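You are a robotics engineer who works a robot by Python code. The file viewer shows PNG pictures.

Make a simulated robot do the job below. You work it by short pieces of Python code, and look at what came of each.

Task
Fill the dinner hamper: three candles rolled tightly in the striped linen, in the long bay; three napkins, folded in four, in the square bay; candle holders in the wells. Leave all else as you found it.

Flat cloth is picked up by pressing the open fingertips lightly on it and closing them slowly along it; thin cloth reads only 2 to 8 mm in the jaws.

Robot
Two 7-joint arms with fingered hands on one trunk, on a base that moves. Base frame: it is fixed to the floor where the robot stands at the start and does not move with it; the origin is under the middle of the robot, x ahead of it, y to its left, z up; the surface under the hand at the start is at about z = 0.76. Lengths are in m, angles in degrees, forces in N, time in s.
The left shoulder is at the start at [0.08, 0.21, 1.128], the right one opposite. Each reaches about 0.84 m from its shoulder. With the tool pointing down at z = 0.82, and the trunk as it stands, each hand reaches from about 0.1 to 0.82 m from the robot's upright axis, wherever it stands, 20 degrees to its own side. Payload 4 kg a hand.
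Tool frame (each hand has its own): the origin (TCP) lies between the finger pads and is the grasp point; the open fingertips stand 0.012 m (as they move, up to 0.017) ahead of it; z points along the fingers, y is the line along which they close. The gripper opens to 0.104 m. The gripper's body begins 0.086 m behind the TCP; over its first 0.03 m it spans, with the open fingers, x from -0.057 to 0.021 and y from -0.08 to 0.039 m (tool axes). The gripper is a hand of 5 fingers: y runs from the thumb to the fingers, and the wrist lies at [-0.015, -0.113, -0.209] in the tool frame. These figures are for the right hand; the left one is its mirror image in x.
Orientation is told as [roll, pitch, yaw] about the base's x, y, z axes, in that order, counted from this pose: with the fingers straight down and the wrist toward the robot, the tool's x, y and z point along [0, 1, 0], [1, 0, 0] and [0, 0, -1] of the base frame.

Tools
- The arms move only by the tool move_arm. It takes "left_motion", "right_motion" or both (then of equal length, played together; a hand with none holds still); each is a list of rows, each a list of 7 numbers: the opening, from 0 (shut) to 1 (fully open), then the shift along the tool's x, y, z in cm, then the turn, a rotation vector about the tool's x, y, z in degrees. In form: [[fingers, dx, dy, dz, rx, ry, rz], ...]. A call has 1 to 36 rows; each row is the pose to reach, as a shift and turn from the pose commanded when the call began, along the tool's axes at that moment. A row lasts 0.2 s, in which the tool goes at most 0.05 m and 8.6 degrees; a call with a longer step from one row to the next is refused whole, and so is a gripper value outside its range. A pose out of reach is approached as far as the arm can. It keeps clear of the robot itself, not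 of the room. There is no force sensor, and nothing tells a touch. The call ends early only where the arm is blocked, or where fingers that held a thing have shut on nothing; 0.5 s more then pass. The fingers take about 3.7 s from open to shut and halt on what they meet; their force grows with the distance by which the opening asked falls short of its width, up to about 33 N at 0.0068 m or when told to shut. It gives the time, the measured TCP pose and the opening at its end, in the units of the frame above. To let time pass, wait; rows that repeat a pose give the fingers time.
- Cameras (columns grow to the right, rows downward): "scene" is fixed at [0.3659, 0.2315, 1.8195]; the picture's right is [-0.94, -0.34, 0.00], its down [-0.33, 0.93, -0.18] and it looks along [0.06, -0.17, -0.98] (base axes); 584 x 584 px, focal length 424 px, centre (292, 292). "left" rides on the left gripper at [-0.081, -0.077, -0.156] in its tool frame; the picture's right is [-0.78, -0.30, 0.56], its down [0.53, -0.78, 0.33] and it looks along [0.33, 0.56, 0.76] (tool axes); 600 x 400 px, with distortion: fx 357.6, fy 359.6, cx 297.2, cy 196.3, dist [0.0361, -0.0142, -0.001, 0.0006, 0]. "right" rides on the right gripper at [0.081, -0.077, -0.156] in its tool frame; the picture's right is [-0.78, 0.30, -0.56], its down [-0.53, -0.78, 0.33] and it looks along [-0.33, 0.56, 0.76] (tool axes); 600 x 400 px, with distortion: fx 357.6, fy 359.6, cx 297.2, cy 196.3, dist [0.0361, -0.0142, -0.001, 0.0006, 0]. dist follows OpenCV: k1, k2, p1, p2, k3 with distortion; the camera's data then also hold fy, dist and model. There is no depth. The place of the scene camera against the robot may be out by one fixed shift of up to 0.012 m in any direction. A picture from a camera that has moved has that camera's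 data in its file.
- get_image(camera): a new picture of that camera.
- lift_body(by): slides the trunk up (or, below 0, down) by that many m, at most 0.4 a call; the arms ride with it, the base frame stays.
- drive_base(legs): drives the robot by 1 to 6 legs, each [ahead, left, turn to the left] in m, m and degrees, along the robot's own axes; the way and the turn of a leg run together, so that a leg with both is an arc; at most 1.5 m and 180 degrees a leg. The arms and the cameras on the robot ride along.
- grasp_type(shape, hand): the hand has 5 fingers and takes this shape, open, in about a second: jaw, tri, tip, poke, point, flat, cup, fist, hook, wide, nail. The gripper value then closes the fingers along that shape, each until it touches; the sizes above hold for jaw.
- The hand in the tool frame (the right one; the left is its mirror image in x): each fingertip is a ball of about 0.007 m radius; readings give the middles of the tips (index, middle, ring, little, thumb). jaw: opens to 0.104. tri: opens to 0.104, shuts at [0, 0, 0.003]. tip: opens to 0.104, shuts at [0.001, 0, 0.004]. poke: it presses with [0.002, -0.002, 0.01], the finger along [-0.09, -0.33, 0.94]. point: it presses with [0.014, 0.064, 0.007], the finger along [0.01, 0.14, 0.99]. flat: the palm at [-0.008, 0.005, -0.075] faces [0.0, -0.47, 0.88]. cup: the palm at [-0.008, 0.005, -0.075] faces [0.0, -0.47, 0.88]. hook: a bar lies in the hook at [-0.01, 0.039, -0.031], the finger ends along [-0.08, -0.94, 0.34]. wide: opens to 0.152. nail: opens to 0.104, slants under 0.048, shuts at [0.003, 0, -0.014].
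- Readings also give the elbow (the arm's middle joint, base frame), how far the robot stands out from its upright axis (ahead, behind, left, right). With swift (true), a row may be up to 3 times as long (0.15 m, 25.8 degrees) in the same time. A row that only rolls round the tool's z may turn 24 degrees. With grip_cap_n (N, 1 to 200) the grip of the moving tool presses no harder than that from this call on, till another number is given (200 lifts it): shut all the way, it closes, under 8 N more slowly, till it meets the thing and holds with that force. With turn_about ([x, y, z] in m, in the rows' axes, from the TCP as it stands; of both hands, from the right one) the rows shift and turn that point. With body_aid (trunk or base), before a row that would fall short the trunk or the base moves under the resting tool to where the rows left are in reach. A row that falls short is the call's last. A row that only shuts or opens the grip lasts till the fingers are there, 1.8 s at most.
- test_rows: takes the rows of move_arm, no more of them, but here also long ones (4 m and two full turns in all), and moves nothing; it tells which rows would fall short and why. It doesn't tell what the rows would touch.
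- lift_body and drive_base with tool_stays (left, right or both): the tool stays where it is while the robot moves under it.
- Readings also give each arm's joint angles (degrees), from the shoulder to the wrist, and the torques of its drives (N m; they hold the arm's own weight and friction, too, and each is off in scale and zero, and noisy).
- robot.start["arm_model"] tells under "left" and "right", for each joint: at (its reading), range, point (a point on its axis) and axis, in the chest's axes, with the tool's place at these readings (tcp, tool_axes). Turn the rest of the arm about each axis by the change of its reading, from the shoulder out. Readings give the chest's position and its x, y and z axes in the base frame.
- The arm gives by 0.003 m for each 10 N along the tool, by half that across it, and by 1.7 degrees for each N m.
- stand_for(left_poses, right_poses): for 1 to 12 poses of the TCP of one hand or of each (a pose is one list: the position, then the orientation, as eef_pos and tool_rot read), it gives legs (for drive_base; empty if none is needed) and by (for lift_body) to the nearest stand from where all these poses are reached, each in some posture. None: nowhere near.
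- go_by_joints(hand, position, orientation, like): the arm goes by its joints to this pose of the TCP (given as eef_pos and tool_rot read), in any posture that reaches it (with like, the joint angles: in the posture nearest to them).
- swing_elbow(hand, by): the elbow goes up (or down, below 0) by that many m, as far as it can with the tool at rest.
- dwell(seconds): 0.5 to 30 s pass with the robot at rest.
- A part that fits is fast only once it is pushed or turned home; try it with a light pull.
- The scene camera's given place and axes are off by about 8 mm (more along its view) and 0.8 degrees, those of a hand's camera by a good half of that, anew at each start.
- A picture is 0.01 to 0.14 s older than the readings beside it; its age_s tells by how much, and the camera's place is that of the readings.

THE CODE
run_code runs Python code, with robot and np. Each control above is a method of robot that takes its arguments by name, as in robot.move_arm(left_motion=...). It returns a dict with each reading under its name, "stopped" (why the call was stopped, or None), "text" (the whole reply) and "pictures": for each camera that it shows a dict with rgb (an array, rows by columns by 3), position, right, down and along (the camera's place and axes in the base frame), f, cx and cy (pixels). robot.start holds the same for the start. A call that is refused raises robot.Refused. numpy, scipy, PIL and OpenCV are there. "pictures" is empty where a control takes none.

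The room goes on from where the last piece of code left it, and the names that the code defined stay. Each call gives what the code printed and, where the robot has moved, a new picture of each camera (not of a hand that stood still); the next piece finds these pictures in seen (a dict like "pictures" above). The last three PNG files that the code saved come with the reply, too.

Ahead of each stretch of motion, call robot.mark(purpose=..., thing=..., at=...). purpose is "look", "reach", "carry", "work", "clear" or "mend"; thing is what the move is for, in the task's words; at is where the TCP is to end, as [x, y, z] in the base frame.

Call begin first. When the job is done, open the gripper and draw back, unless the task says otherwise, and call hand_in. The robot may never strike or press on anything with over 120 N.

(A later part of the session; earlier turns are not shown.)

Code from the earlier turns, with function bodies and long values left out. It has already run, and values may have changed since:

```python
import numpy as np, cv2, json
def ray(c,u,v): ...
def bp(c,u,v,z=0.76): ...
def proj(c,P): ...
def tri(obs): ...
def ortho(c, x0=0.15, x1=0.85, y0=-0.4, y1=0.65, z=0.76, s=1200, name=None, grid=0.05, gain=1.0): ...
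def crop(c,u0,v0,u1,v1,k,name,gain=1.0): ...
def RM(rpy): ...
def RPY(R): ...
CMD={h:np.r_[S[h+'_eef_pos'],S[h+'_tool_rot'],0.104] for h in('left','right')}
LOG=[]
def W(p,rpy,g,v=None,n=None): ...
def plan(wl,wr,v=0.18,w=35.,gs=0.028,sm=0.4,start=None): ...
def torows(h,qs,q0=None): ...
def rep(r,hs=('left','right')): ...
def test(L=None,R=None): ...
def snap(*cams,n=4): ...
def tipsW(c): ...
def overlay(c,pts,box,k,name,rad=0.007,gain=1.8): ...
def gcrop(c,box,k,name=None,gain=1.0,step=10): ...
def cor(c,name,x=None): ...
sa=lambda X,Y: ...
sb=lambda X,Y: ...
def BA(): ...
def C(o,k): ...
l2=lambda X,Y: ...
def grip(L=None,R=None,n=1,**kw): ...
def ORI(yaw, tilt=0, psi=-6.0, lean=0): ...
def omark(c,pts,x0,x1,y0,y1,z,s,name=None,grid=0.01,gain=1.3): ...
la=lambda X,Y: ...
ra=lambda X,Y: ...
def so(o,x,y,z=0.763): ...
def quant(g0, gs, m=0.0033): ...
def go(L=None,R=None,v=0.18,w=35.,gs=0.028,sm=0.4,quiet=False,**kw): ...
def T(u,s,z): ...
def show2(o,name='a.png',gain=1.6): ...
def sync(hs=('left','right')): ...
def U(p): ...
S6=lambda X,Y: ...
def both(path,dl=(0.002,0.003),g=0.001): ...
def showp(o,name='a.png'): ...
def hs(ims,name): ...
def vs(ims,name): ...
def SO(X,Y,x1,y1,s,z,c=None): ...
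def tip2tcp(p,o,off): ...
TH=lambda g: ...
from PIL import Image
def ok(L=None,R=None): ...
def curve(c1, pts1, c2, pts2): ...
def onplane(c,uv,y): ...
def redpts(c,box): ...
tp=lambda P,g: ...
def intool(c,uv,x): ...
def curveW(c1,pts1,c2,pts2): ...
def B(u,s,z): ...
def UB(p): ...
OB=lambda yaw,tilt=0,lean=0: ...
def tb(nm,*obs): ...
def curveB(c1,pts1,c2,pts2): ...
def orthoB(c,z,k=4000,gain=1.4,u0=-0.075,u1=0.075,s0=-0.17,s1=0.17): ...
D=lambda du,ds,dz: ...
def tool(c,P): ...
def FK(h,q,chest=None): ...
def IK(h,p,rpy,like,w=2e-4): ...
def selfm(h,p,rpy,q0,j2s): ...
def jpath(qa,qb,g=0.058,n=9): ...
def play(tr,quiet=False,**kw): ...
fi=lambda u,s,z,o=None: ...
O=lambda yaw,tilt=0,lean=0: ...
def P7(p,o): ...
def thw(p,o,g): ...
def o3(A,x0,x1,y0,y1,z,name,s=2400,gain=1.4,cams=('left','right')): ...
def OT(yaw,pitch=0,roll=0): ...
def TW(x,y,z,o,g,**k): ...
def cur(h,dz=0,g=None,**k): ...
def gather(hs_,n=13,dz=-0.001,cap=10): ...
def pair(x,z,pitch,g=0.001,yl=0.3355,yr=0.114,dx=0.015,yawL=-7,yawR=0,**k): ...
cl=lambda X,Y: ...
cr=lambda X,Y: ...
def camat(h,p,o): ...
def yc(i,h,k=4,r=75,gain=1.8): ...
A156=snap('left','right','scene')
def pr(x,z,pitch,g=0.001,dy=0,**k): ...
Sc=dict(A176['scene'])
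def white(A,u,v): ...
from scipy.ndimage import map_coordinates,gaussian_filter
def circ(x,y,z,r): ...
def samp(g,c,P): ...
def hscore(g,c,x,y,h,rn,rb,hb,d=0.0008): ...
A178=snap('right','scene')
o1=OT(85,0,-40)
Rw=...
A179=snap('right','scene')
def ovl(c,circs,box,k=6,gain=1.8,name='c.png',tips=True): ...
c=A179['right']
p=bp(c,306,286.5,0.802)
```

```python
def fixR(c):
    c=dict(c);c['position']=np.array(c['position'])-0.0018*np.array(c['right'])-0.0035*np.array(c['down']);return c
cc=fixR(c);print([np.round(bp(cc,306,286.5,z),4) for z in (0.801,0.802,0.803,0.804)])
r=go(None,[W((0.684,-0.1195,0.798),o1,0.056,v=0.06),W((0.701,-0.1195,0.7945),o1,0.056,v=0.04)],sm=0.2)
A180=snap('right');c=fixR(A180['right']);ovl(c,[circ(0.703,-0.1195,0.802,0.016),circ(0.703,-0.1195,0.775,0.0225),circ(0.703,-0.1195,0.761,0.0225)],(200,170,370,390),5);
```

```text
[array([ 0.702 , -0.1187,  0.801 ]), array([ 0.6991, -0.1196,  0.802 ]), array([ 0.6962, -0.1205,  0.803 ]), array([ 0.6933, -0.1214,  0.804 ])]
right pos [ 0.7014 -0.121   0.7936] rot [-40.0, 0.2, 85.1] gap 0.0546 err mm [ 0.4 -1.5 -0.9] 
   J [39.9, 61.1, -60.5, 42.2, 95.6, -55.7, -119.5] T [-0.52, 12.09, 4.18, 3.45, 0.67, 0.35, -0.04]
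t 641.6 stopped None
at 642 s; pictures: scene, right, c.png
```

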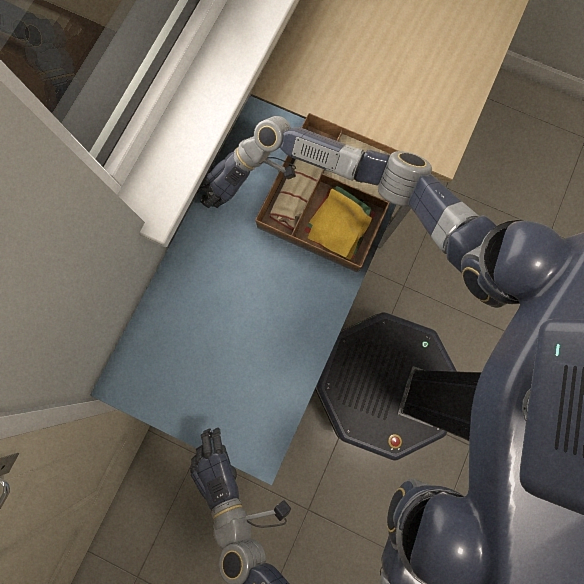

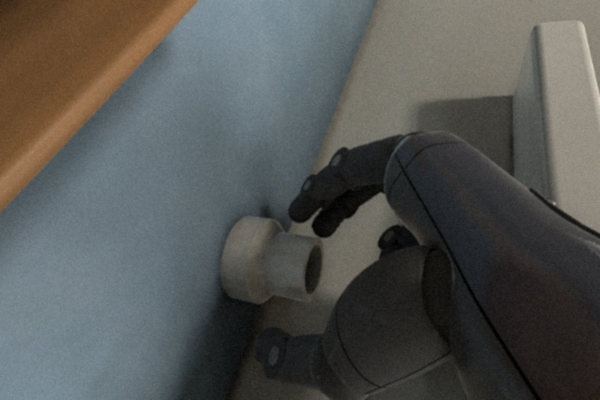

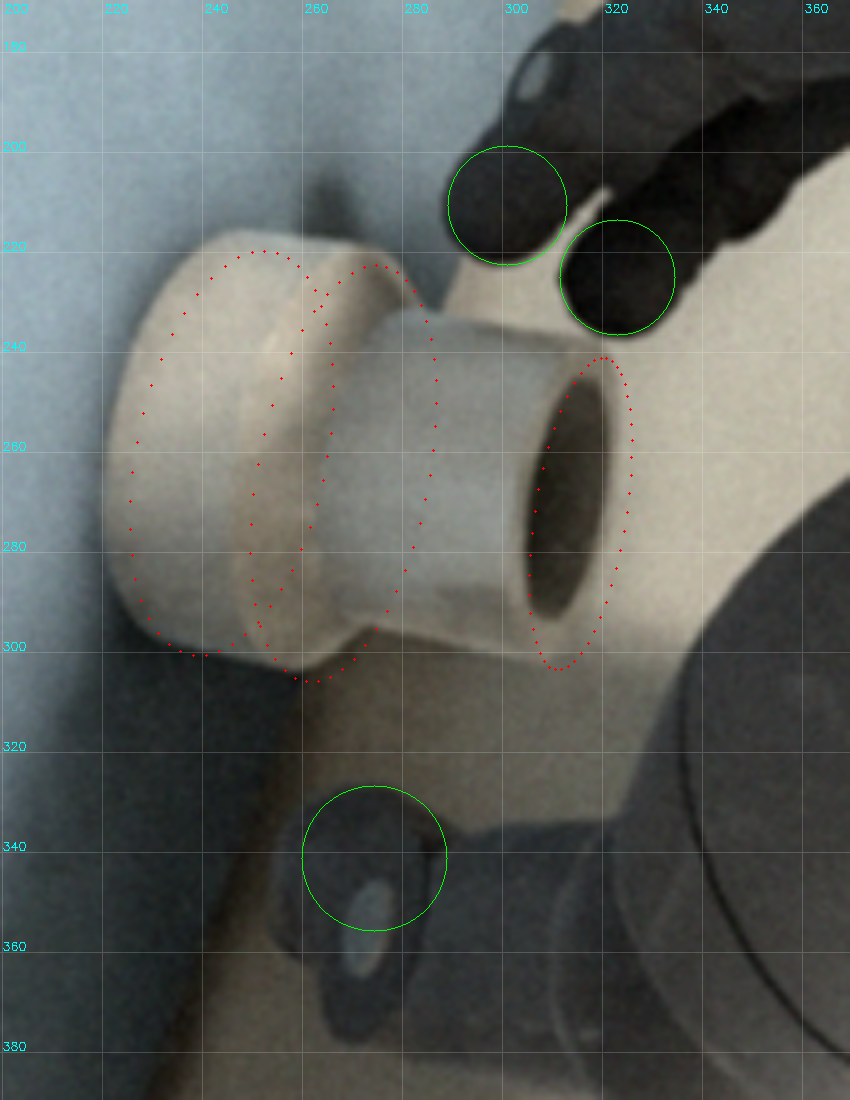

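```python
print(CMD)
A=snap('left','right','scene')
from PIL import Image
Image.fromarray(A['right']['rgb']).resize((1200,800)).save('r.png')
Image.fromarray(A['scene']['rgb']).resize((1168,1168)).save('s.png')
```

```text
{'left': array([  0.455,   0.445,   0.84 ,   0.   , -30.   , -45.   ,   0.03 ]), 'right': array([  0.701 ,  -0.1195,   0.7945, -40.    ,   0.    ,  85.    ,   0.056 ])}
at 642 s; pictures: r.png, s.png
```

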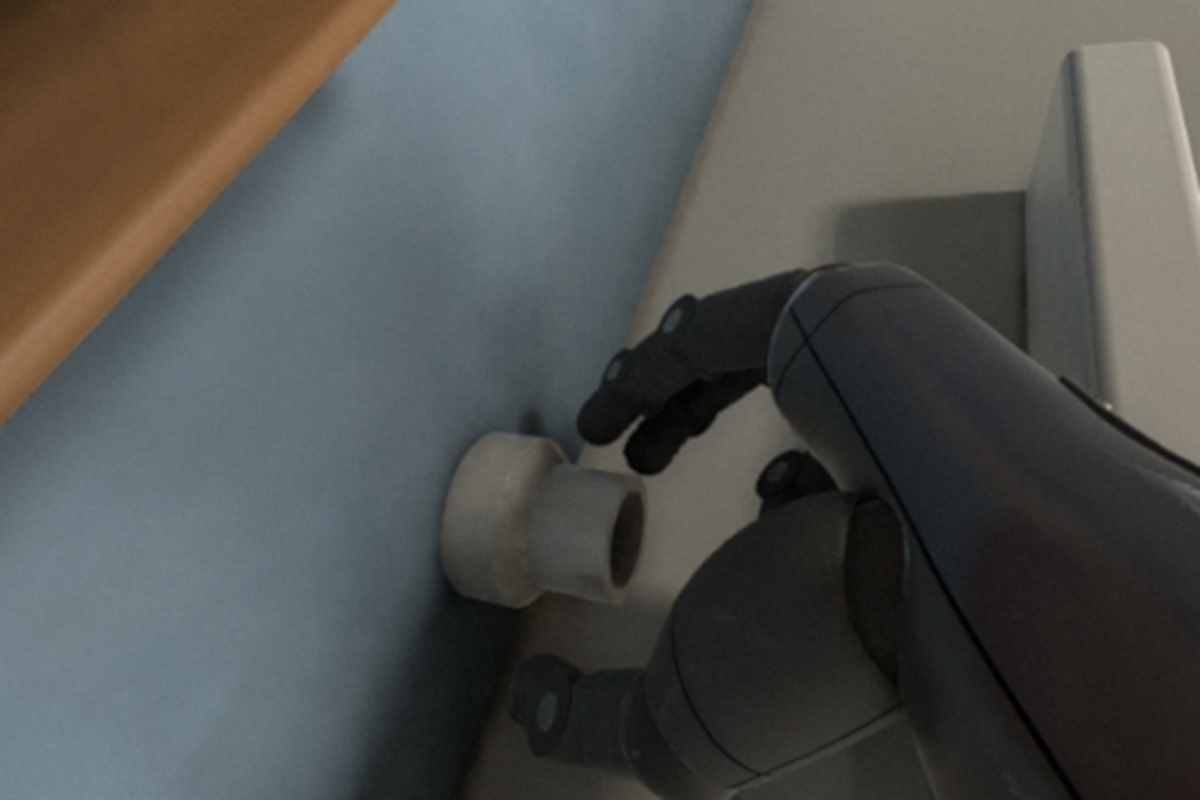

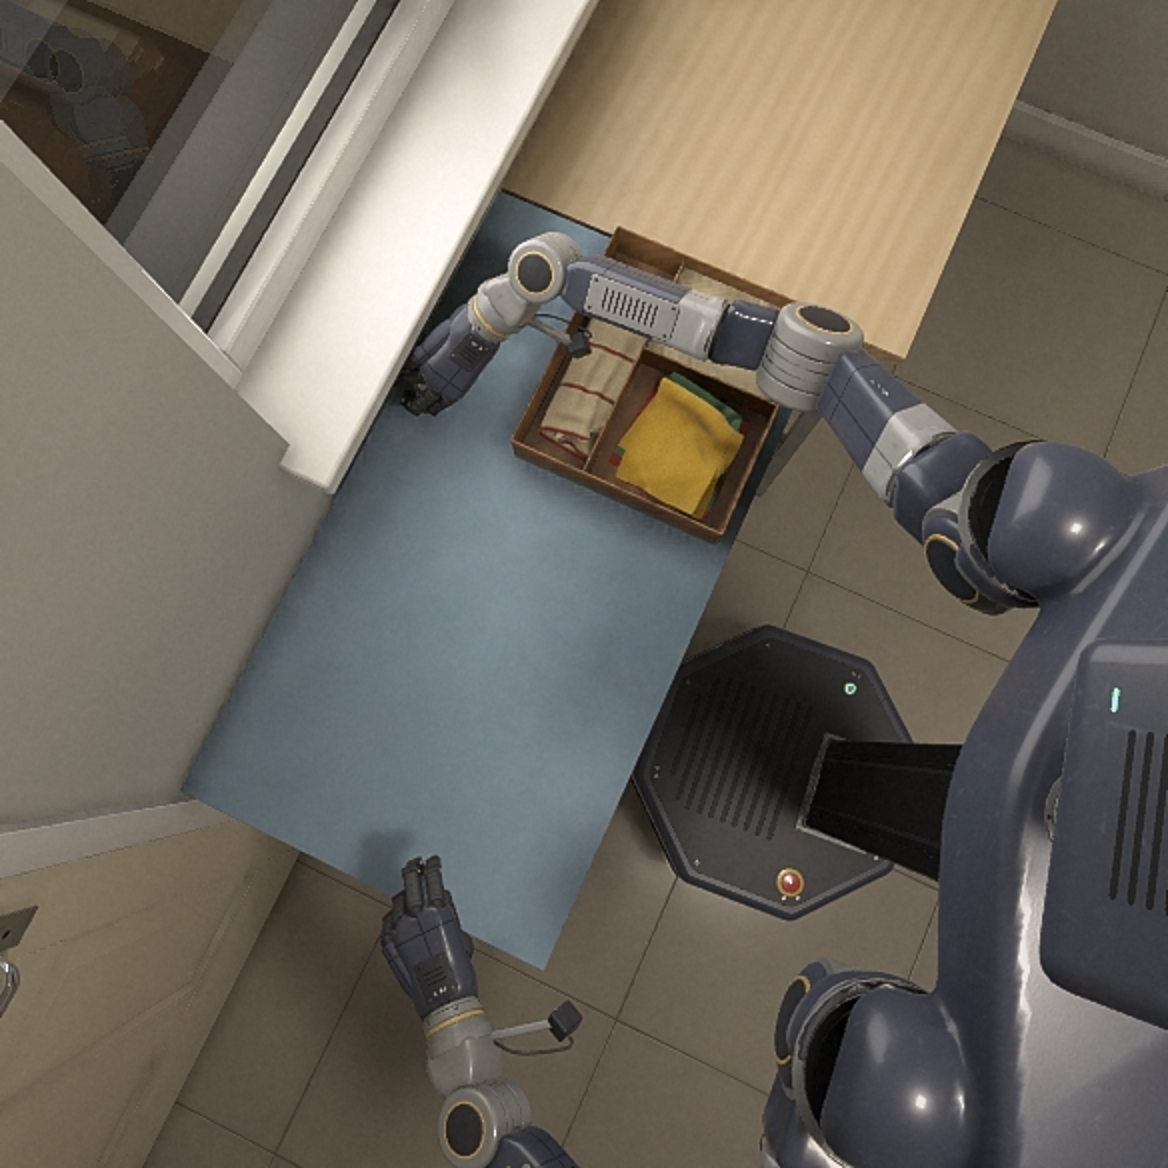

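```python
c=fixR(A['right'])
print(np.round(tipsW(c),4))
print(c['tips'])
def holder(x,y,zb=0.761):
    return [circ(x,y,zb,0.0225),circ(x,y,zb+0.014,0.0225),circ(x,y,zb+0.019,0.016),circ(x,y,zb+0.041,0.016),circ(x,y,zb+0.041,0.0125)]
ovl(c,holder(0.701,-0.1195,0.76),(200,170,360,390),k=5);
```

```text
[[ 0.6997 -0.0861  0.7844]
 [ 0.7125 -0.0869  0.7953]
 [ 0.6838 -0.1254  0.8526]
 [ 0.6886 -0.1277  0.8642]
 [ 0.7007 -0.1575  0.7915]]
[[ 0.0094  0.0347  0.004 ]
 [-0.0074  0.0349  0.0038]
 [-0.0248 -0.0061 -0.0562]
 [-0.036  -0.008  -0.0619]
 [-0.0004 -0.0364  0.0033]]
at 642 s; pictures: c.png
```

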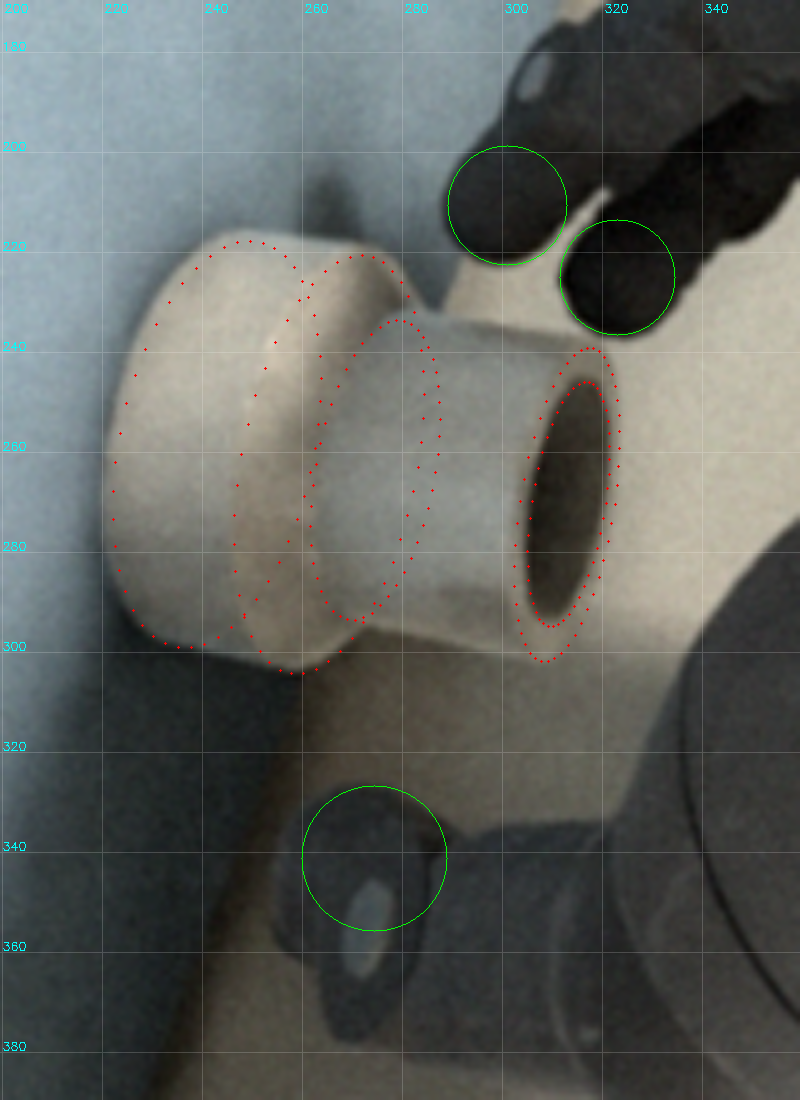

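```python
robot.mark(purpose='reach',thing='candle holder',at=[0.701,-0.1195,0.7945])
r=grip(R=0.02,grip_cap_n=12)
print(r['text'][:900])
A=snap('right');c=fixR(A['right'])
print(np.round(tipsW(c),4))
ovl(c,holder(0.701,-0.1195,0.76),(200,170,360,390),k=5);
```

```text
right pos [ 0.7012 -0.1209  0.794 ] rot [-40.0, 0.1, 85.1] gap 0.0257 err mm [ 0.2 -1.4 -0.5] 
   J [40.0, 61.1, -60.5, 42.3, 95.6, -55.7, -119.4] T [-0.6, 11.49, 3.88, 3.26, 0.58, 0.21, -0.03]
t 642.9 stopped None
right tips [[0.0088, 0.0203, 0.0039], [-0.0091, 0.0178, 0.0035], [-0.0241, -0.0076, -0.0601], [-0.0362, -0.0081, -0.0664], [0.0003, -0.0205, 0.0023]]
time_s: 642.9
left_eef_pos: [0.4548, 0.4437, 0.8404]
left_tool_rot: [0.1, -30.2, -45.1]
left_finger_gap: 0.0281
left_shape: tri
left_fingertips: [[-0.0083, 0.0217, 0.0044], [0.0076, 0.0223, 0.0046], [0.0249, -0.007, -0.0548], [0.0362, -0.009, -0.061], [0.0004, -0.0234, 0.0028]]
left_joint angles: [89.1, 84.3, -120.5, 98.7, -6.0, 28.3, 70.6]
left_joint torques: [-0.89, 8.17, 5.73, 3.7, 0.57, 0.47, -0.08]
left_elbow: [0.068, 0.681, 1.107]
right_eef_pos: [0.7012, -0.1209, 0.794]
right_tool_rot: [-40.0, 0.1, 85.1]
right_finger_gap: 0.0257
right_shape: tri
right_fingertips: [[0.0088, 0.0203, 0.0039], [-0.0091, 0.0178, 0.0035], [-0.0241, -0.0076, -0.0601], [-0.0362, -0.0081, -0.0664], [0.0003, -0.0205, 0.0023]]
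right_joint angles: [40.0, 61.1, -60.5, 42.3, 95.6, -55.7, -119.4]
right_joint torques: [-0.6, 11.49, 3.88, 3.26, 0.58, 0.21, -0.03]
right_elbow: [0.266, -0.217, 0.973]
right joints all
[[ 0.6987 -0.1003  0.7853]
 [ 0.7119 -0.1039  0.7971]
 [ 0.6805 -0.1266  0.8555]
 [ 0.6856 -0.1276  0.8681]
 [ 0.7007 -0.1414  0.7921]]
at 643 s; pictures: scene, right, c.png
```

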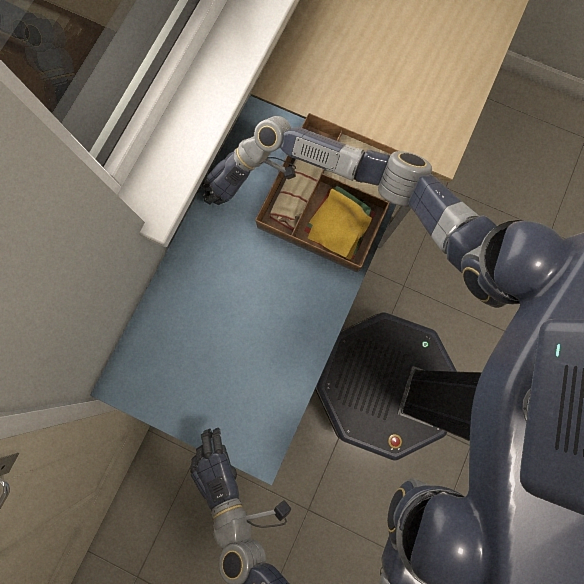

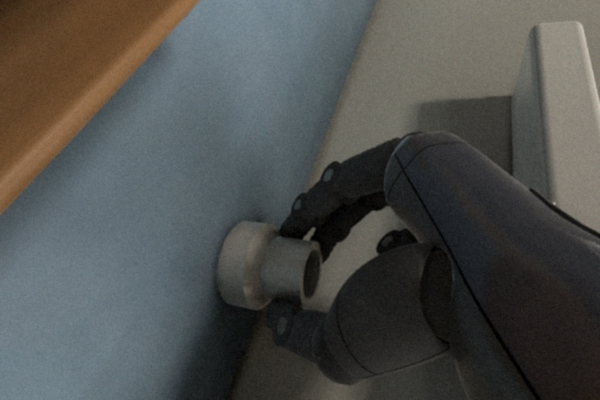

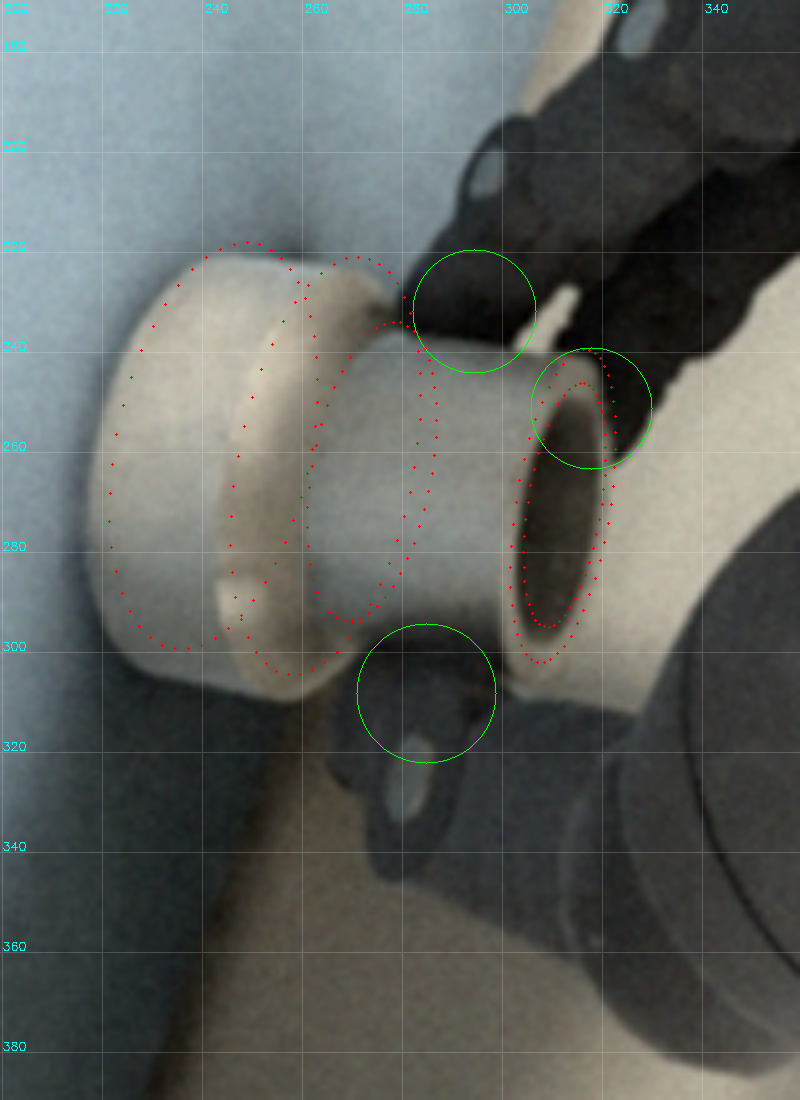

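```python
Ag1=A
g=CMD['right'][6]
path=[W((0.696,-0.1195,0.806),o1,g,v=0.05),W((0.65,-0.125,0.835),o1,g,v=0.12),W((0.58,-0.17,0.88),o1,g),W((0.425,-0.305,0.88),o1,g),W((0.415,-0.313,0.845),o1,g,v=0.08)]
print(ok(R=path))
robot.mark(purpose='carry',thing='candle holder',at=[0.415,-0.313,0.816])
r=go(R=path,v=0.16)
A=snap('right','scene');c=fixR(A['right'])
print(np.round(tipsW(c),4))
gcrop(c,(120,120,420,400),4,'c.png',1.5,20);
```

```text
OK
right pos [ 0.4147 -0.315   0.844 ] rot [-39.8, -0.1, 85.1] gap 0.0252 err mm [-0.3 -2.  -1. ] 
   J [98.0, 54.0, -65.8, 77.3, 99.5, -87.4, -127.8] T [-0.8, 9.06, 4.69, 3.14, 0.91, 0.24, 0.03]
t 647.1 stopped None
[[ 0.4122 -0.2944  0.8354]
 [ 0.4245 -0.2979  0.8473]
 [ 0.3911 -0.3174  0.9102]
 [ 0.3977 -0.3195  0.9223]
 [ 0.4142 -0.3355  0.842 ]]
at 647 s; pictures: scene, right, c.png
```

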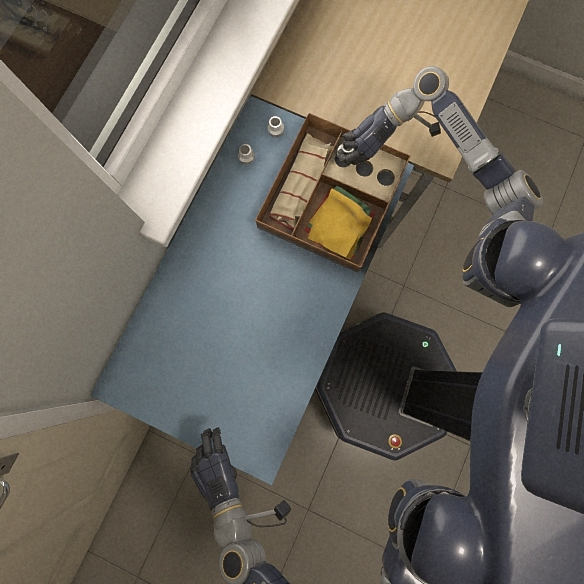

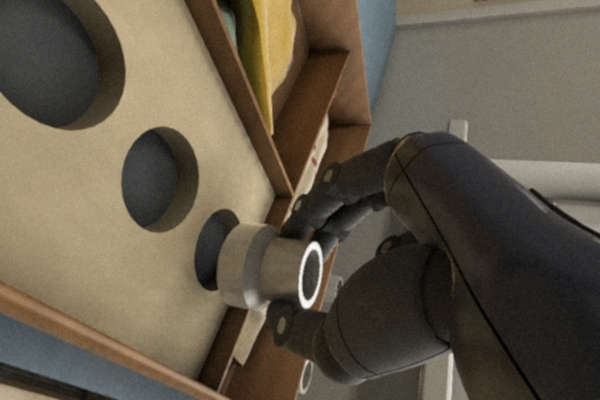

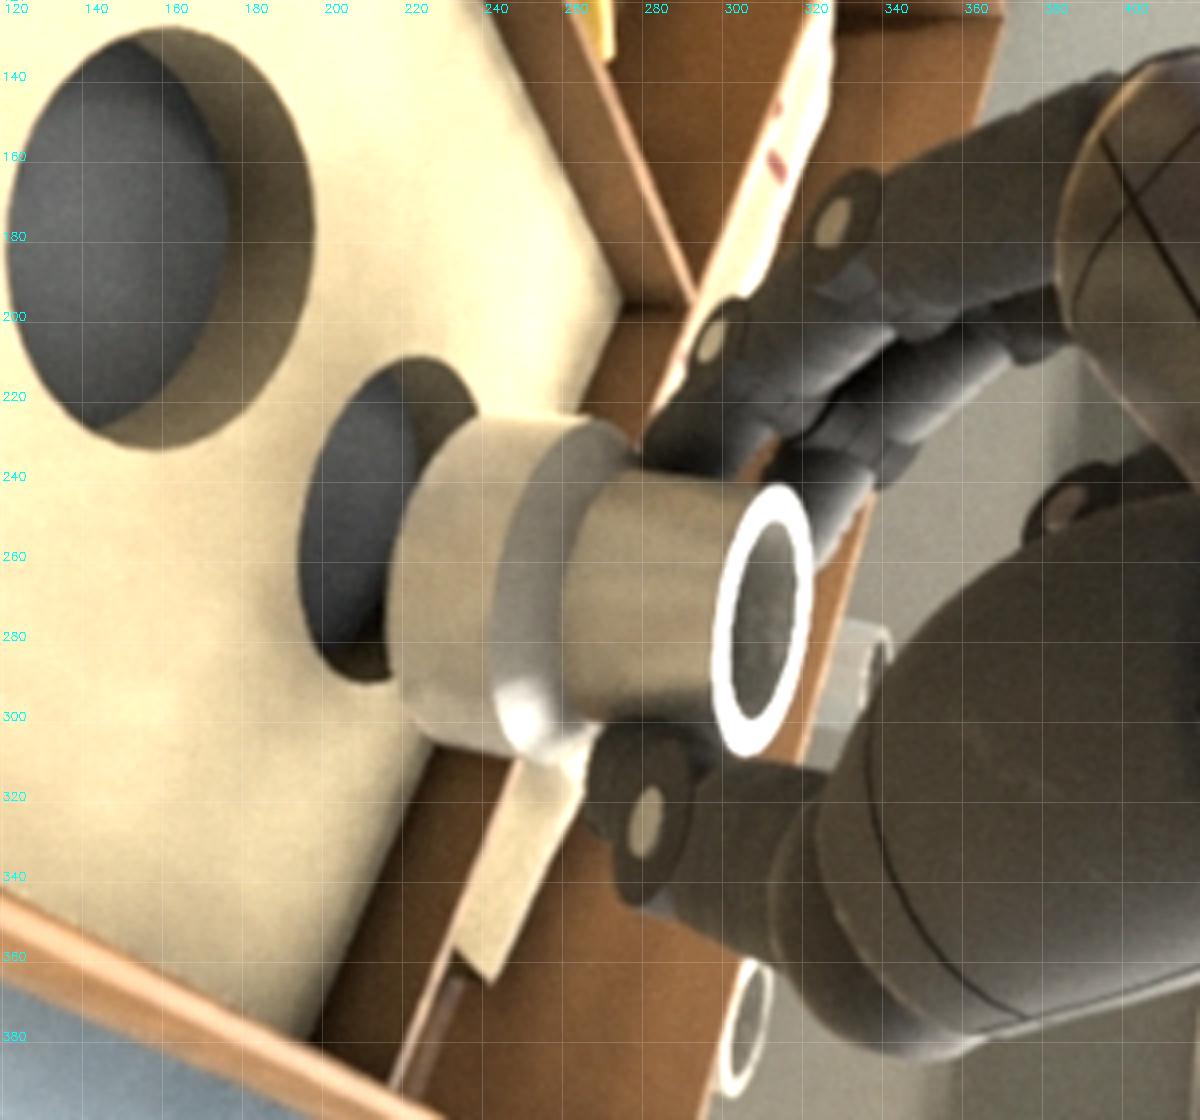

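```python
from scipy.optimize import least_squares
from scipy.ndimage import map_coordinates
def edges(c,P,T,rng=3.0,sg=0.7,sign=0):
    # P 3D points, T 3D tangents; returns subpixel edge points + normals
    G=gaussian_filter(c['rgb'].astype(float),(sg,sg,0))
    uv=proj(c,P);t=proj(c,P+1e-4*T)-uv;t/=np.linalg.norm(t,axis=1)[:,None];n=np.c_[t[:,1],-t[:,0]]
    s=np.arange(-rng,rng+1e-6,0.1);Q=uv[:,None]+s[None,:,None]*n[:,None]
    I=np.stack([map_coordinates(G[...,k],[Q[...,1],Q[...,0]],order=3,mode='nearest') for k in range(3)],-1)
    D=np.linalg.norm(np.gradient(I,axis=1),axis=-1)*10
    j=D.argmax(1);okk=(j>0)&(j<len(s)-1)&(uv[:,0]>3)&(uv[:,0]<596)&(uv[:,1]>3)&(uv[:,1]<396)
    return Q[np.arange(len(P)),j],n,D.max(1)*okk
def ring(cen,ax,r,a):
    e1=np.array([1.,0,0])-ax*ax[0];e1/=np.linalg.norm(e1);e2=np.cross(ax,e1)
    return cen+r*(np.outer(np.cos(a),e1)+np.outer(np.sin(a),e2)),np.outer(-np.sin(a),e1)+np.outer(np.cos(a),e2)
def fitm(c,model,p0,free,prior=None,its=(5,3,2,1.5),thr=5):
    p=np.array(p0,float);free=np.array(free)
    for rng in its:
        P,T=model(p,p);E,n,w=edges(c,P,T,rng);m=w>thr;pr=p.copy()
        def f(x):
            q=p.copy();q[free]=x;Pp,_=model(q,pr)
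            r=((proj(c,Pp)-E)*n).sum(1)[m]
            return r if prior is None else np.r_[r,prior(q)]
        s=least_squares(f,p[free],loss='soft_l1',f_scale=0.3,x_scale=1e-3);p[free]=s.x
    return p,np.median(np.abs(s.fun)),m.sum(),E[m]
def wellm(ks):
    def m(p,pr):
        x,y,z,yaw,r,sp,tx,ty=p;ax=np.array([tx,ty,1.]);ax/=np.linalg.norm(ax)
        d=np.array([np.cos(yaw),np.sin(yaw),0]);d-=ax*(d@ax);d/=np.linalg.norm(d)
        Ps=[];Ts=[]
        for k,a in ks:
            P,T=ring(np.array([x,y,z])-k*sp*d,ax,r,np.radians(a));Ps.append(P);Ts.append(T)
        return np.vstack(Ps),np.vstack(Ts)
    return m
Ah1=A
full=np.arange(0,360,5.)
wm=wellm([(0,np.arange(50,235,5.)),(1,full),(2,full)])
p0=[0.4155,-0.314,0.796,np.radians(-4.7),0.02335,0.06,0,0]
im=ovl(c,[wm(np.array(p0),None)[0]],(0,0,340,340),k=3,gain=1.2,name='c0.png')
for free in([0,1,2,3,4],[0,1,2,3,4,6,7],[0,1,3,4,5]):
    p,e,n,E=fitm(c,wm,p0,free,its=(8,5,3,2));print(np.round(p,4),e,n)
im=ovl(c,[wm(p,None)[0]],(0,0,340,340),k=3,gain=1.2,name='c1.png')
```

```text
[ 0.4091 -0.3126  0.7962 -0.0756  0.0231  0.06    0.      0.    ] 0.10234233151155467 144
[ 0.4094 -0.3124  0.796  -0.0765  0.023   0.06   -0.0036 -0.0082] 0.09454038891785285 145
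[ 0.4094 -0.3125  0.796  -0.0756  0.0231  0.0601  0.      0.    ] 0.10234232623003064 144
at 647 s; pictures: c0.png, c1.png
```

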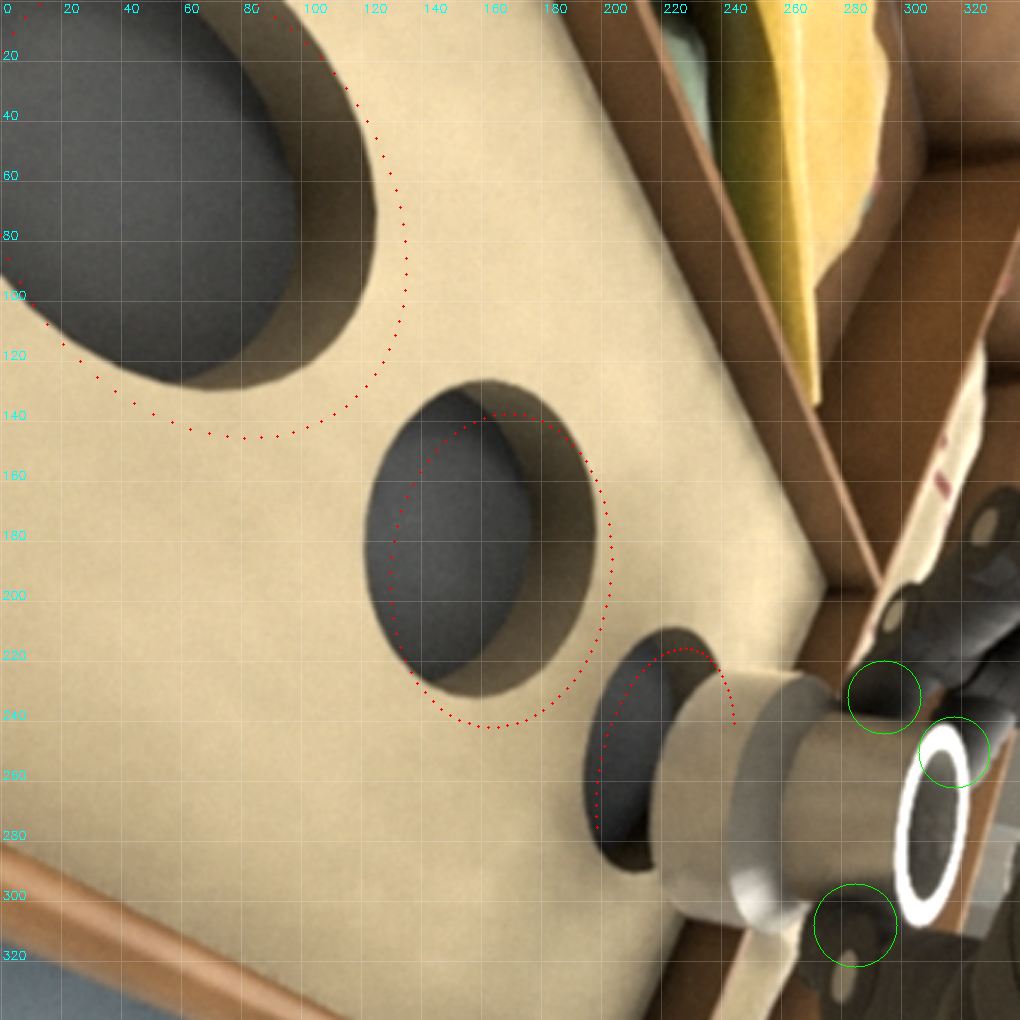

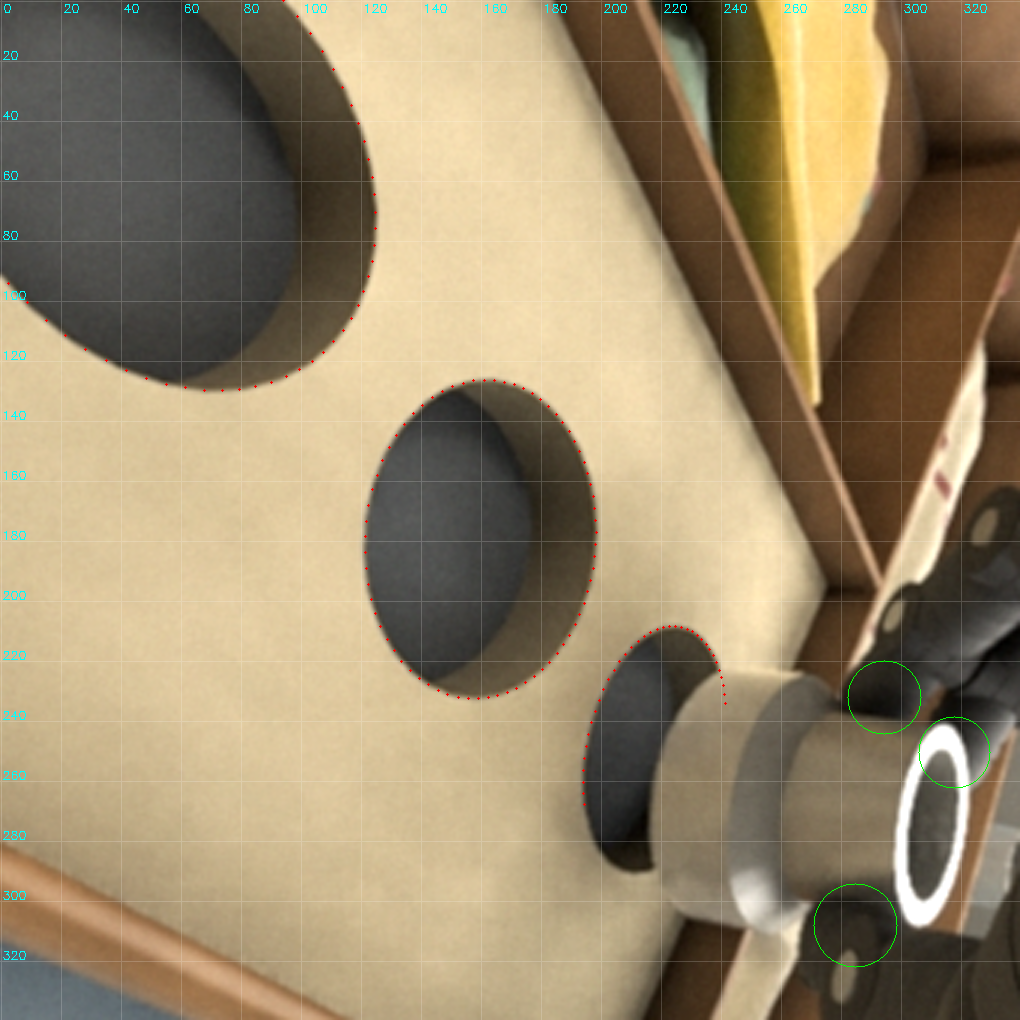

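```python
def holdm(c,parts='bstiln'):
    C=np.array(c['position'])
    def m(p,pr):
        def geo(p):
            x,y,z,tx,ty,rb,hb,rn,hn,H,ri=p;ax=np.array([tx,ty,1.]);ax/=np.linalg.norm(ax);return np.array([x,y,z]),ax
        o,ax=geo(p);o0,ax0=geo(pr);rb,hb,rn,hn,H,ri=p[5:]
        v=C-o0;v=v-ax0*(v@ax0);d=np.linalg.norm(v);a0=np.arctan2(v[1],v[0])
        Ps=[];Ts=[]
        def add(P,T):Ps.append(P);Ts.append(T)
        half=a0+np.radians(np.arange(-70,71,4.))
        if 'b' in parts: add(*ring(o,ax,rb,half))
        if 's' in parts: add(*ring(o+hb*ax,ax,rb,half))
        if 'n' in parts: add(*ring(o+hn*ax,ax,rn,half))
        if 't' in parts: add(*ring(o+H*ax,ax,rn,np.radians(full)))
        if 'i' in parts: add(*ring(o+H*ax,ax,ri,np.radians(full)))
        if 'l' in parts:
            for s in(-1,1):
                a=np.array([a0+s*np.arccos(pr[5]/d)])
                for h in np.linspace(0.002,0.012,10): add(ring(o+h*ax,ax,rb,a)[0],ax[None])
        return np.vstack(Ps),np.vstack(Ts)
    return m
# on the table, before closing (upright for sure)
cpre=fixR(LOG[-3]['right']);print(cpre['tcp'])
q0=[0.701,-0.1195,0.76,0,0,0.0225,0.014,0.016,0.019,0.041,0.0125]
q,e,n,E=fitm(cpre,holdm(cpre),q0,[0,1,5,6,7,8,9,10],its=(4,3,2,1.5),thr=2);print(np.round(q,4),e,n)
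qd=q.copy()
q2,e,n,E=fitm(cpre,holdm(cpre),q,[0,1,3,4,5,6,7,8,9,10],its=(2,1.5),thr=2);print(np.round(q2,4),e,n)
a=ovl(cpre,[holdm(cpre)(q,q)[0]],(200,200,340,330),k=5,name=None)
cg=fixR(Ag1['right'])
q3,e,n,E=fitm(cg,holdm(cg),qd+np.r_[-0.002,-0.001,np.zeros(9)],[0,1,2,3,4],its=(4,3,2,1.5),thr=2);print('gripped',np.round(q3,4),e,n)
q4=q3.copy();q4[:3]+=c['tcp'][:3]-cg['tcp'][:3]
q4,e,n,E=fitm(c,holdm(c),q4,[0,1,2,3,4],its=(4,3,2,1.5),thr=2);print('hover',np.round(q4,4),e,n, q4[:3]-c['tcp'][:3])
q5,e,n,E=fitm(c,holdm(c),q4,[0,1,3,4,5,6,7,8,9,10],its=(2,1.5),thr=2);print('hover',np.round(q5,4),e,n)
b=ovl(c,[holdm(c)(q4,q4)[0]],(200,200,340,330),k=5,name=None,gain=1.2)
Image.fromarray(np.hstack([a,b])).save('c.png')
```

```text
[  0.7014  -0.121    0.7936 -40.       0.2     85.1   ]
[ 0.6992 -0.1195  0.76    0.      0.      0.0227  0.0144  0.0125  0.0182  0.0413  0.0125] 0.19538652733007736 249
[ 0.6994 -0.1192  0.76   -0.0044 -0.0096  0.0228  0.0145  0.0125  0.0187  0.0413  0.0124] 0.1256374962599461 257
gripped [ 0.6984 -0.1229  0.7604 -0.0054  0.0131  0.0227  0.0144  0.0125  0.0182  0.0413  0.0125] 0.1353437557958036 248
hover [ 0.4121 -0.3173  0.8104 -0.0175  0.008   0.0227  0.0144  0.0125  0.0182  0.0413  0.0125] 0.10780792643608789 257 [-0.0026 -0.0023 -0.0336]
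hover [ 0.4115 -0.3176  0.8104 -0.0187  0.0096  0.0225  0.0147  0.0125  0.0187  0.0414  0.0125] 0.09847043038976819 252
at 647 s; pictures: c.png
```

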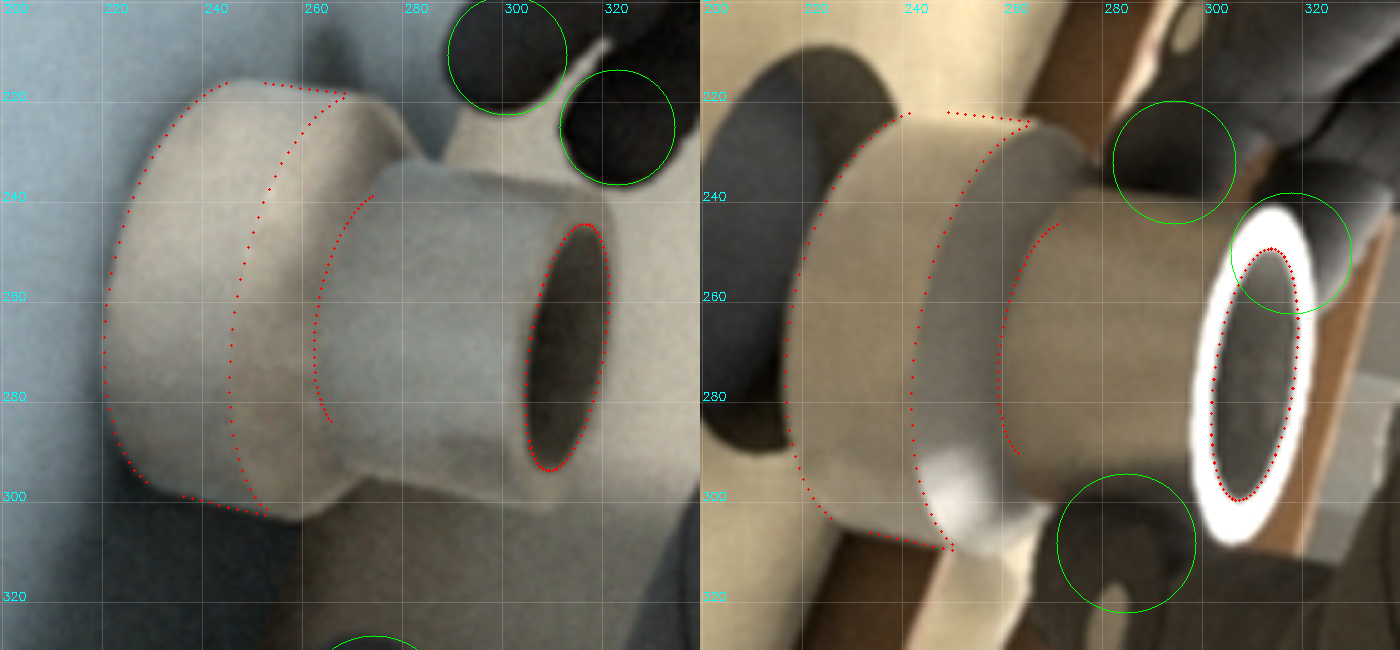

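```python
print(len(LOG))
wc=np.array([[0.4093,-0.3125,0.796],[0.3495,-0.308,0.796],[0.2897,-0.3034,0.796]])
hc=np.array([[0.699,-0.1195,0.78],[0.661,-0.246,0.78],[0.617,-0.348,0.78]])
def inview(c,P):
    uv=proj(c,P);Z=(P-np.array(c['position']))@np.array(c['along'])
    return (uv[:,0]>10)&(uv[:,0]<590)&(uv[:,1]>10)&(uv[:,1]<390)&(Z>0.03),Z
cand=[]
for i,o in enumerate(LOG):
    if 'right' in o:
        c_=o['right'];a,Z=inview(c_,wc);b,Z2=inview(c_,hc)
        if a.any() or b.any():
            cand.append(i)
            if i>len(LOG)-70: print(i,np.round(c_['tcp'],3),a.astype(int),np.round(Z,2),b.astype(int),np.round(Z2,2))
```

```text
196
127 [ 0.435 -0.207  0.808  0.9   20.8   -4.7  ] [1 0 0] [0.23 0.22 0.2 ] [0 0 1] [0.24 0.28 0.3 ]
128 [ 0.437 -0.187  0.906  0.     8.2   -4.5  ] [1 0 0] [0.32 0.29 0.26] [1 1 1] [0.38 0.41 0.43]
129 [ 0.438 -0.014  0.906 -0.1    8.2   -4.5  ] [0 0 0] [0.38 0.35 0.33] [1 1 1] [0.44 0.47 0.49]
133 [  0.43    0.115   0.78    0.1   -12.1    12.   ] [0 0 0] [0.24 0.19 0.15] [1 1 0] [0.43 0.43 0.41]
134 [ 0.516  0.117  0.773  0.2   -1.5   -0.2  ] [0 0 0] [0.25 0.22 0.18] [1 0 0] [0.37 0.39 0.4 ]
135 [ 0.516  0.117  0.77   0.2   -1.6   -0.1  ] [0 0 0] [0.25 0.22 0.18] [1 0 0] [0.37 0.39 0.39]
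136 [ 0.516  0.117  0.795  0.2   -1.6   -0.1  ] [0 0 0] [0.27 0.23 0.2 ] [1 1 0] [0.38 0.4  0.41]
137 [  0.538   0.113   0.911  -0.2   -11.9    -0.1  ] [0 0 0] [0.32 0.27 0.23] [1 1 0] [0.46 0.48 0.48]
138 [  0.422   0.112   0.776  -0.1   -25.8    -0.1  ] [0 0 0] [0.31 0.26 0.21] [1 1 1] [0.5  0.51 0.5 ]
139 [  0.422   0.112   0.776  -0.1   -25.8    -0.1  ] [0 0 0] [0.31 0.26 0.21] [1 1 1] [0.5  0.51 0.5 ]
140 [  0.402   0.111   0.798  -0.1   -25.8    -0.1  ] [0 0 0] [0.34 0.29 0.24] [1 1 1] [0.52 0.53 0.53]
148 [  0.357  -0.192   0.788   0.1   -21.7    85.3  ] [0 0 0] [0.11 0.09 0.07] [1 0 0] [0.38 0.27 0.18]
149 [  0.365  -0.172   0.865  -0.2   -11.8    77.9  ] [0 0 0] [0.17 0.14 0.12] [1 0 0] [0.43 0.34 0.25]
153 [  0.425   0.168   0.779   0.1   -11.     12.2  ] [0 0 0] [0.25 0.21 0.16] [1 0 0] [0.44 0.44 0.42]
154 [ 0.508  0.163  0.772 -0.1    0.1    1.3  ] [0 0 0] [0.27 0.23 0.2 ] [1 0 0] [0.38 0.4  0.41]
155 [ 0.511  0.162  0.8    0.    -2.8    0.9  ] [0 0 0] [0.28 0.25 0.21] [1 0 0] [0.41 0.43 0.43]
156 [ 0.572  0.162  0.915  0.2   -9.9    0.9  ] [0 0 0] [0.31 0.27 0.22] [1 0 0] [0.45 0.47 0.47]
157 [  0.427   0.162   0.776  -0.1   -23.8     1.   ] [0 0 0] [0.32 0.27 0.22] [1 1 0] [0.5  0.51 0.51]
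158 [  0.41   0.16   0.8   -0.1  -23.8    1.  ] [0 0 0] [0.34 0.29 0.24] [1 1 1] [0.52 0.53 0.53]
164 [  0.359  -0.19    0.799   0.2   -21.     89.3  ] [0 0 0] [0.11 0.09 0.08] [1 0 0] [0.37 0.26 0.16]
165 [  0.367  -0.171   0.865   0.    -11.7    80.1  ] [0 0 0] [0.16 0.14 0.11] [1 0 0] [0.42 0.33 0.24]
166 [  0.425  -0.071   0.885   0.1   -17.9    32.2  ] [0 0 0] [0.19 0.15 0.1 ] [1 1 0] [0.47 0.42 0.37]
167 [  0.425  -0.071   0.885   0.1   -17.9    32.2  ] [0 0 0] [0.2  0.15 0.1 ] [1 1 0] [0.47 0.42 0.37]
169 [  0.434   0.129   0.781  -0.1   -12.9    12.7  ] [0 0 0] [0.24 0.19 0.14] [1 0 0] [0.44 0.43 0.41]
170 [  0.535   0.152   0.803  -0.2   -13.9    21.8  ] [0 0 0] [0.11 0.07 0.02] [1 0 0] [0.35 0.32 0.29]
171 [  0.554   0.121   0.78    0.    -18.9    14.9  ] [0 0 0] [0.11 0.06 0.01] [1 0 0] [0.34 0.32 0.3 ]
172 [ 0.513  0.123  0.791  0.    -1.    -2.1  ] [0 0 0] [0.28 0.25 0.21] [1 1 0] [0.39 0.41 0.42]
173 [ 0.512  0.118  0.815  0.    -2.9   -3.8  ] [0 0 0] [0.3  0.27 0.23] [1 1 0] [0.41 0.43 0.45]
174 [ 0.52   0.12   0.794 -0.1   -0.2   -3.8  ] [0 0 0] [0.29 0.26 0.22] [1 1 0] [0.38 0.41 0.43]
175 [ 0.517  0.13   0.792 -0.1   -0.5   -4.1  ] [0 0 0] [0.29 0.26 0.23] [1 1 0] [0.39 0.42 0.43]
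176 [ 0.52   0.126  0.77  -0.1   -0.5   -3.1  ] [0 0 0] [0.27 0.23 0.2 ] [1 0 0] [0.37 0.39 0.41]
177 [ 0.52   0.126  0.77  -0.1   -0.5   -3.1  ] [0 0 0] [0.27 0.23 0.2 ] [1 0 0] [0.37 0.39 0.41]
178 [ 0.49   0.109  0.85   0.2   -5.9   -2.2  ] [0 0 0] [0.33 0.29 0.25] [1 1 1] [0.45 0.47 0.48]
179 [ 0.565  0.144  0.922 -0.1   -9.9   -2.1  ] [0 0 0] [0.33 0.29 0.25] [1 1 0] [0.47 0.49 0.49]
180 [ 0.565  0.144  0.922 -0.1   -9.9   -2.1  ] [0 0 0] [0.33 0.29 0.25] [1 1 0] [0.47 0.49 0.49]
181 [  0.427   0.144   0.777   0.1   -21.8    -1.9  ] [0 0 0] [0.33 0.28 0.23] [1 1 1] [0.5  0.51 0.51]
187 [  0.361  -0.197   0.812   0.    -21.     90.1  ] [0 0 0] [0.12 0.1  0.09] [1 0 0] [0.38 0.26 0.17]
188 [ 0.366 -0.186  0.875  0.    -8.2   79.9  ] [0 0 0] [0.19 0.16 0.14] [1 0 0] [0.44 0.35 0.27]
190 [ 0.366 -0.184  0.875 -4.1   -3.9   82.1  ] [0 0 0] [0.19 0.17 0.14] [1 0 0] [0.44 0.36 0.28]
191 [  0.662  -0.123   0.809 -40.      0.2    85.1  ] [0 0 0] [-0.1  -0.14 -0.19] [1 0 0] [0.23 0.14 0.05]
192 [  0.701  -0.121   0.794 -40.      0.2    85.1  ] [0 0 0] [-0.14 -0.18 -0.23] [1 0 0] [0.19 0.1  0.02]
193 [  0.701  -0.121   0.794 -40.      0.2    85.1  ] [0 0 0] [-0.14 -0.18 -0.23] [1 0 0] [0.19 0.1  0.02]
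194 [  0.701  -0.121   0.794 -40.      0.1    85.1  ] [0 0 0] [-0.14 -0.18 -0.23] [1 0 0] [0.19 0.1  0.02]
195 [  0.415  -0.315   0.844 -39.8    -0.1    85.1  ] [1 1 1] [0.2  0.16 0.11] [1 1 1] [0.53 0.44 0.36]
at 647 s; pictures: none, as the robot has not moved
```

```python
ims=[];idx=[]
for i in cand:
    c_=LOG[i]['right'];a,Z=inview(c_,wc)
    if a.any():
        idx.append(i);print(i,np.round(c_['tcp'],3),a.astype(int),np.round(Z,2))
        im=cv2.resize(np.clip(c_['rgb']*1.3,0,255).astype(np.uint8),(300,200))
        for p_ in proj(c_,wc): cv2.circle(im,(int(p_[0]/2),int(p_[1]/2)),3,(255,0,0),-1)
        cv2.putText(im,str(i),(5,20),0,.7,(0,255,255),2);ims.append(im)
while len(ims)%5: ims.append(ims[0]*0)
Image.fromarray(np.vstack([np.hstack(ims[k:k+5]) for k in range(0,len(ims),5)])).save('c.png')
```

```text
89 [ 0.48  -0.337  0.865 -0.1    7.8   85.3  ] [1 1 0] [0.23 0.21 0.19]
90 [ 0.5   -0.319  0.8    0.1   -7.1   85.3  ] [1 0 0] [0.16 0.14 0.12]
91 [ 0.501 -0.315  0.798  0.1   -7.    85.3  ] [1 0 0] [0.16 0.14 0.12]
92 [ 0.503 -0.314  0.819  2.    -4.4   85.1  ] [1 0 0] [0.17 0.15 0.13]
124 [ 0.472 -0.266  0.813  2.1   31.2   -4.7  ] [1 0 0] [0.22 0.21 0.21]
126 [ 0.431 -0.256  0.81   0.9   21.    -4.7  ] [1 0 0] [0.22 0.2  0.19]
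127 [ 0.435 -0.207  0.808  0.9   20.8   -4.7  ] [1 0 0] [0.23 0.22 0.2 ]
128 [ 0.437 -0.187  0.906  0.     8.2   -4.5  ] [1 0 0] [0.32 0.29 0.26]
195 [  0.415  -0.315   0.844 -39.8    -0.1    85.1  ] [1 1 1] [0.2  0.16 0.11]
at 647 s; pictures: c.png
```

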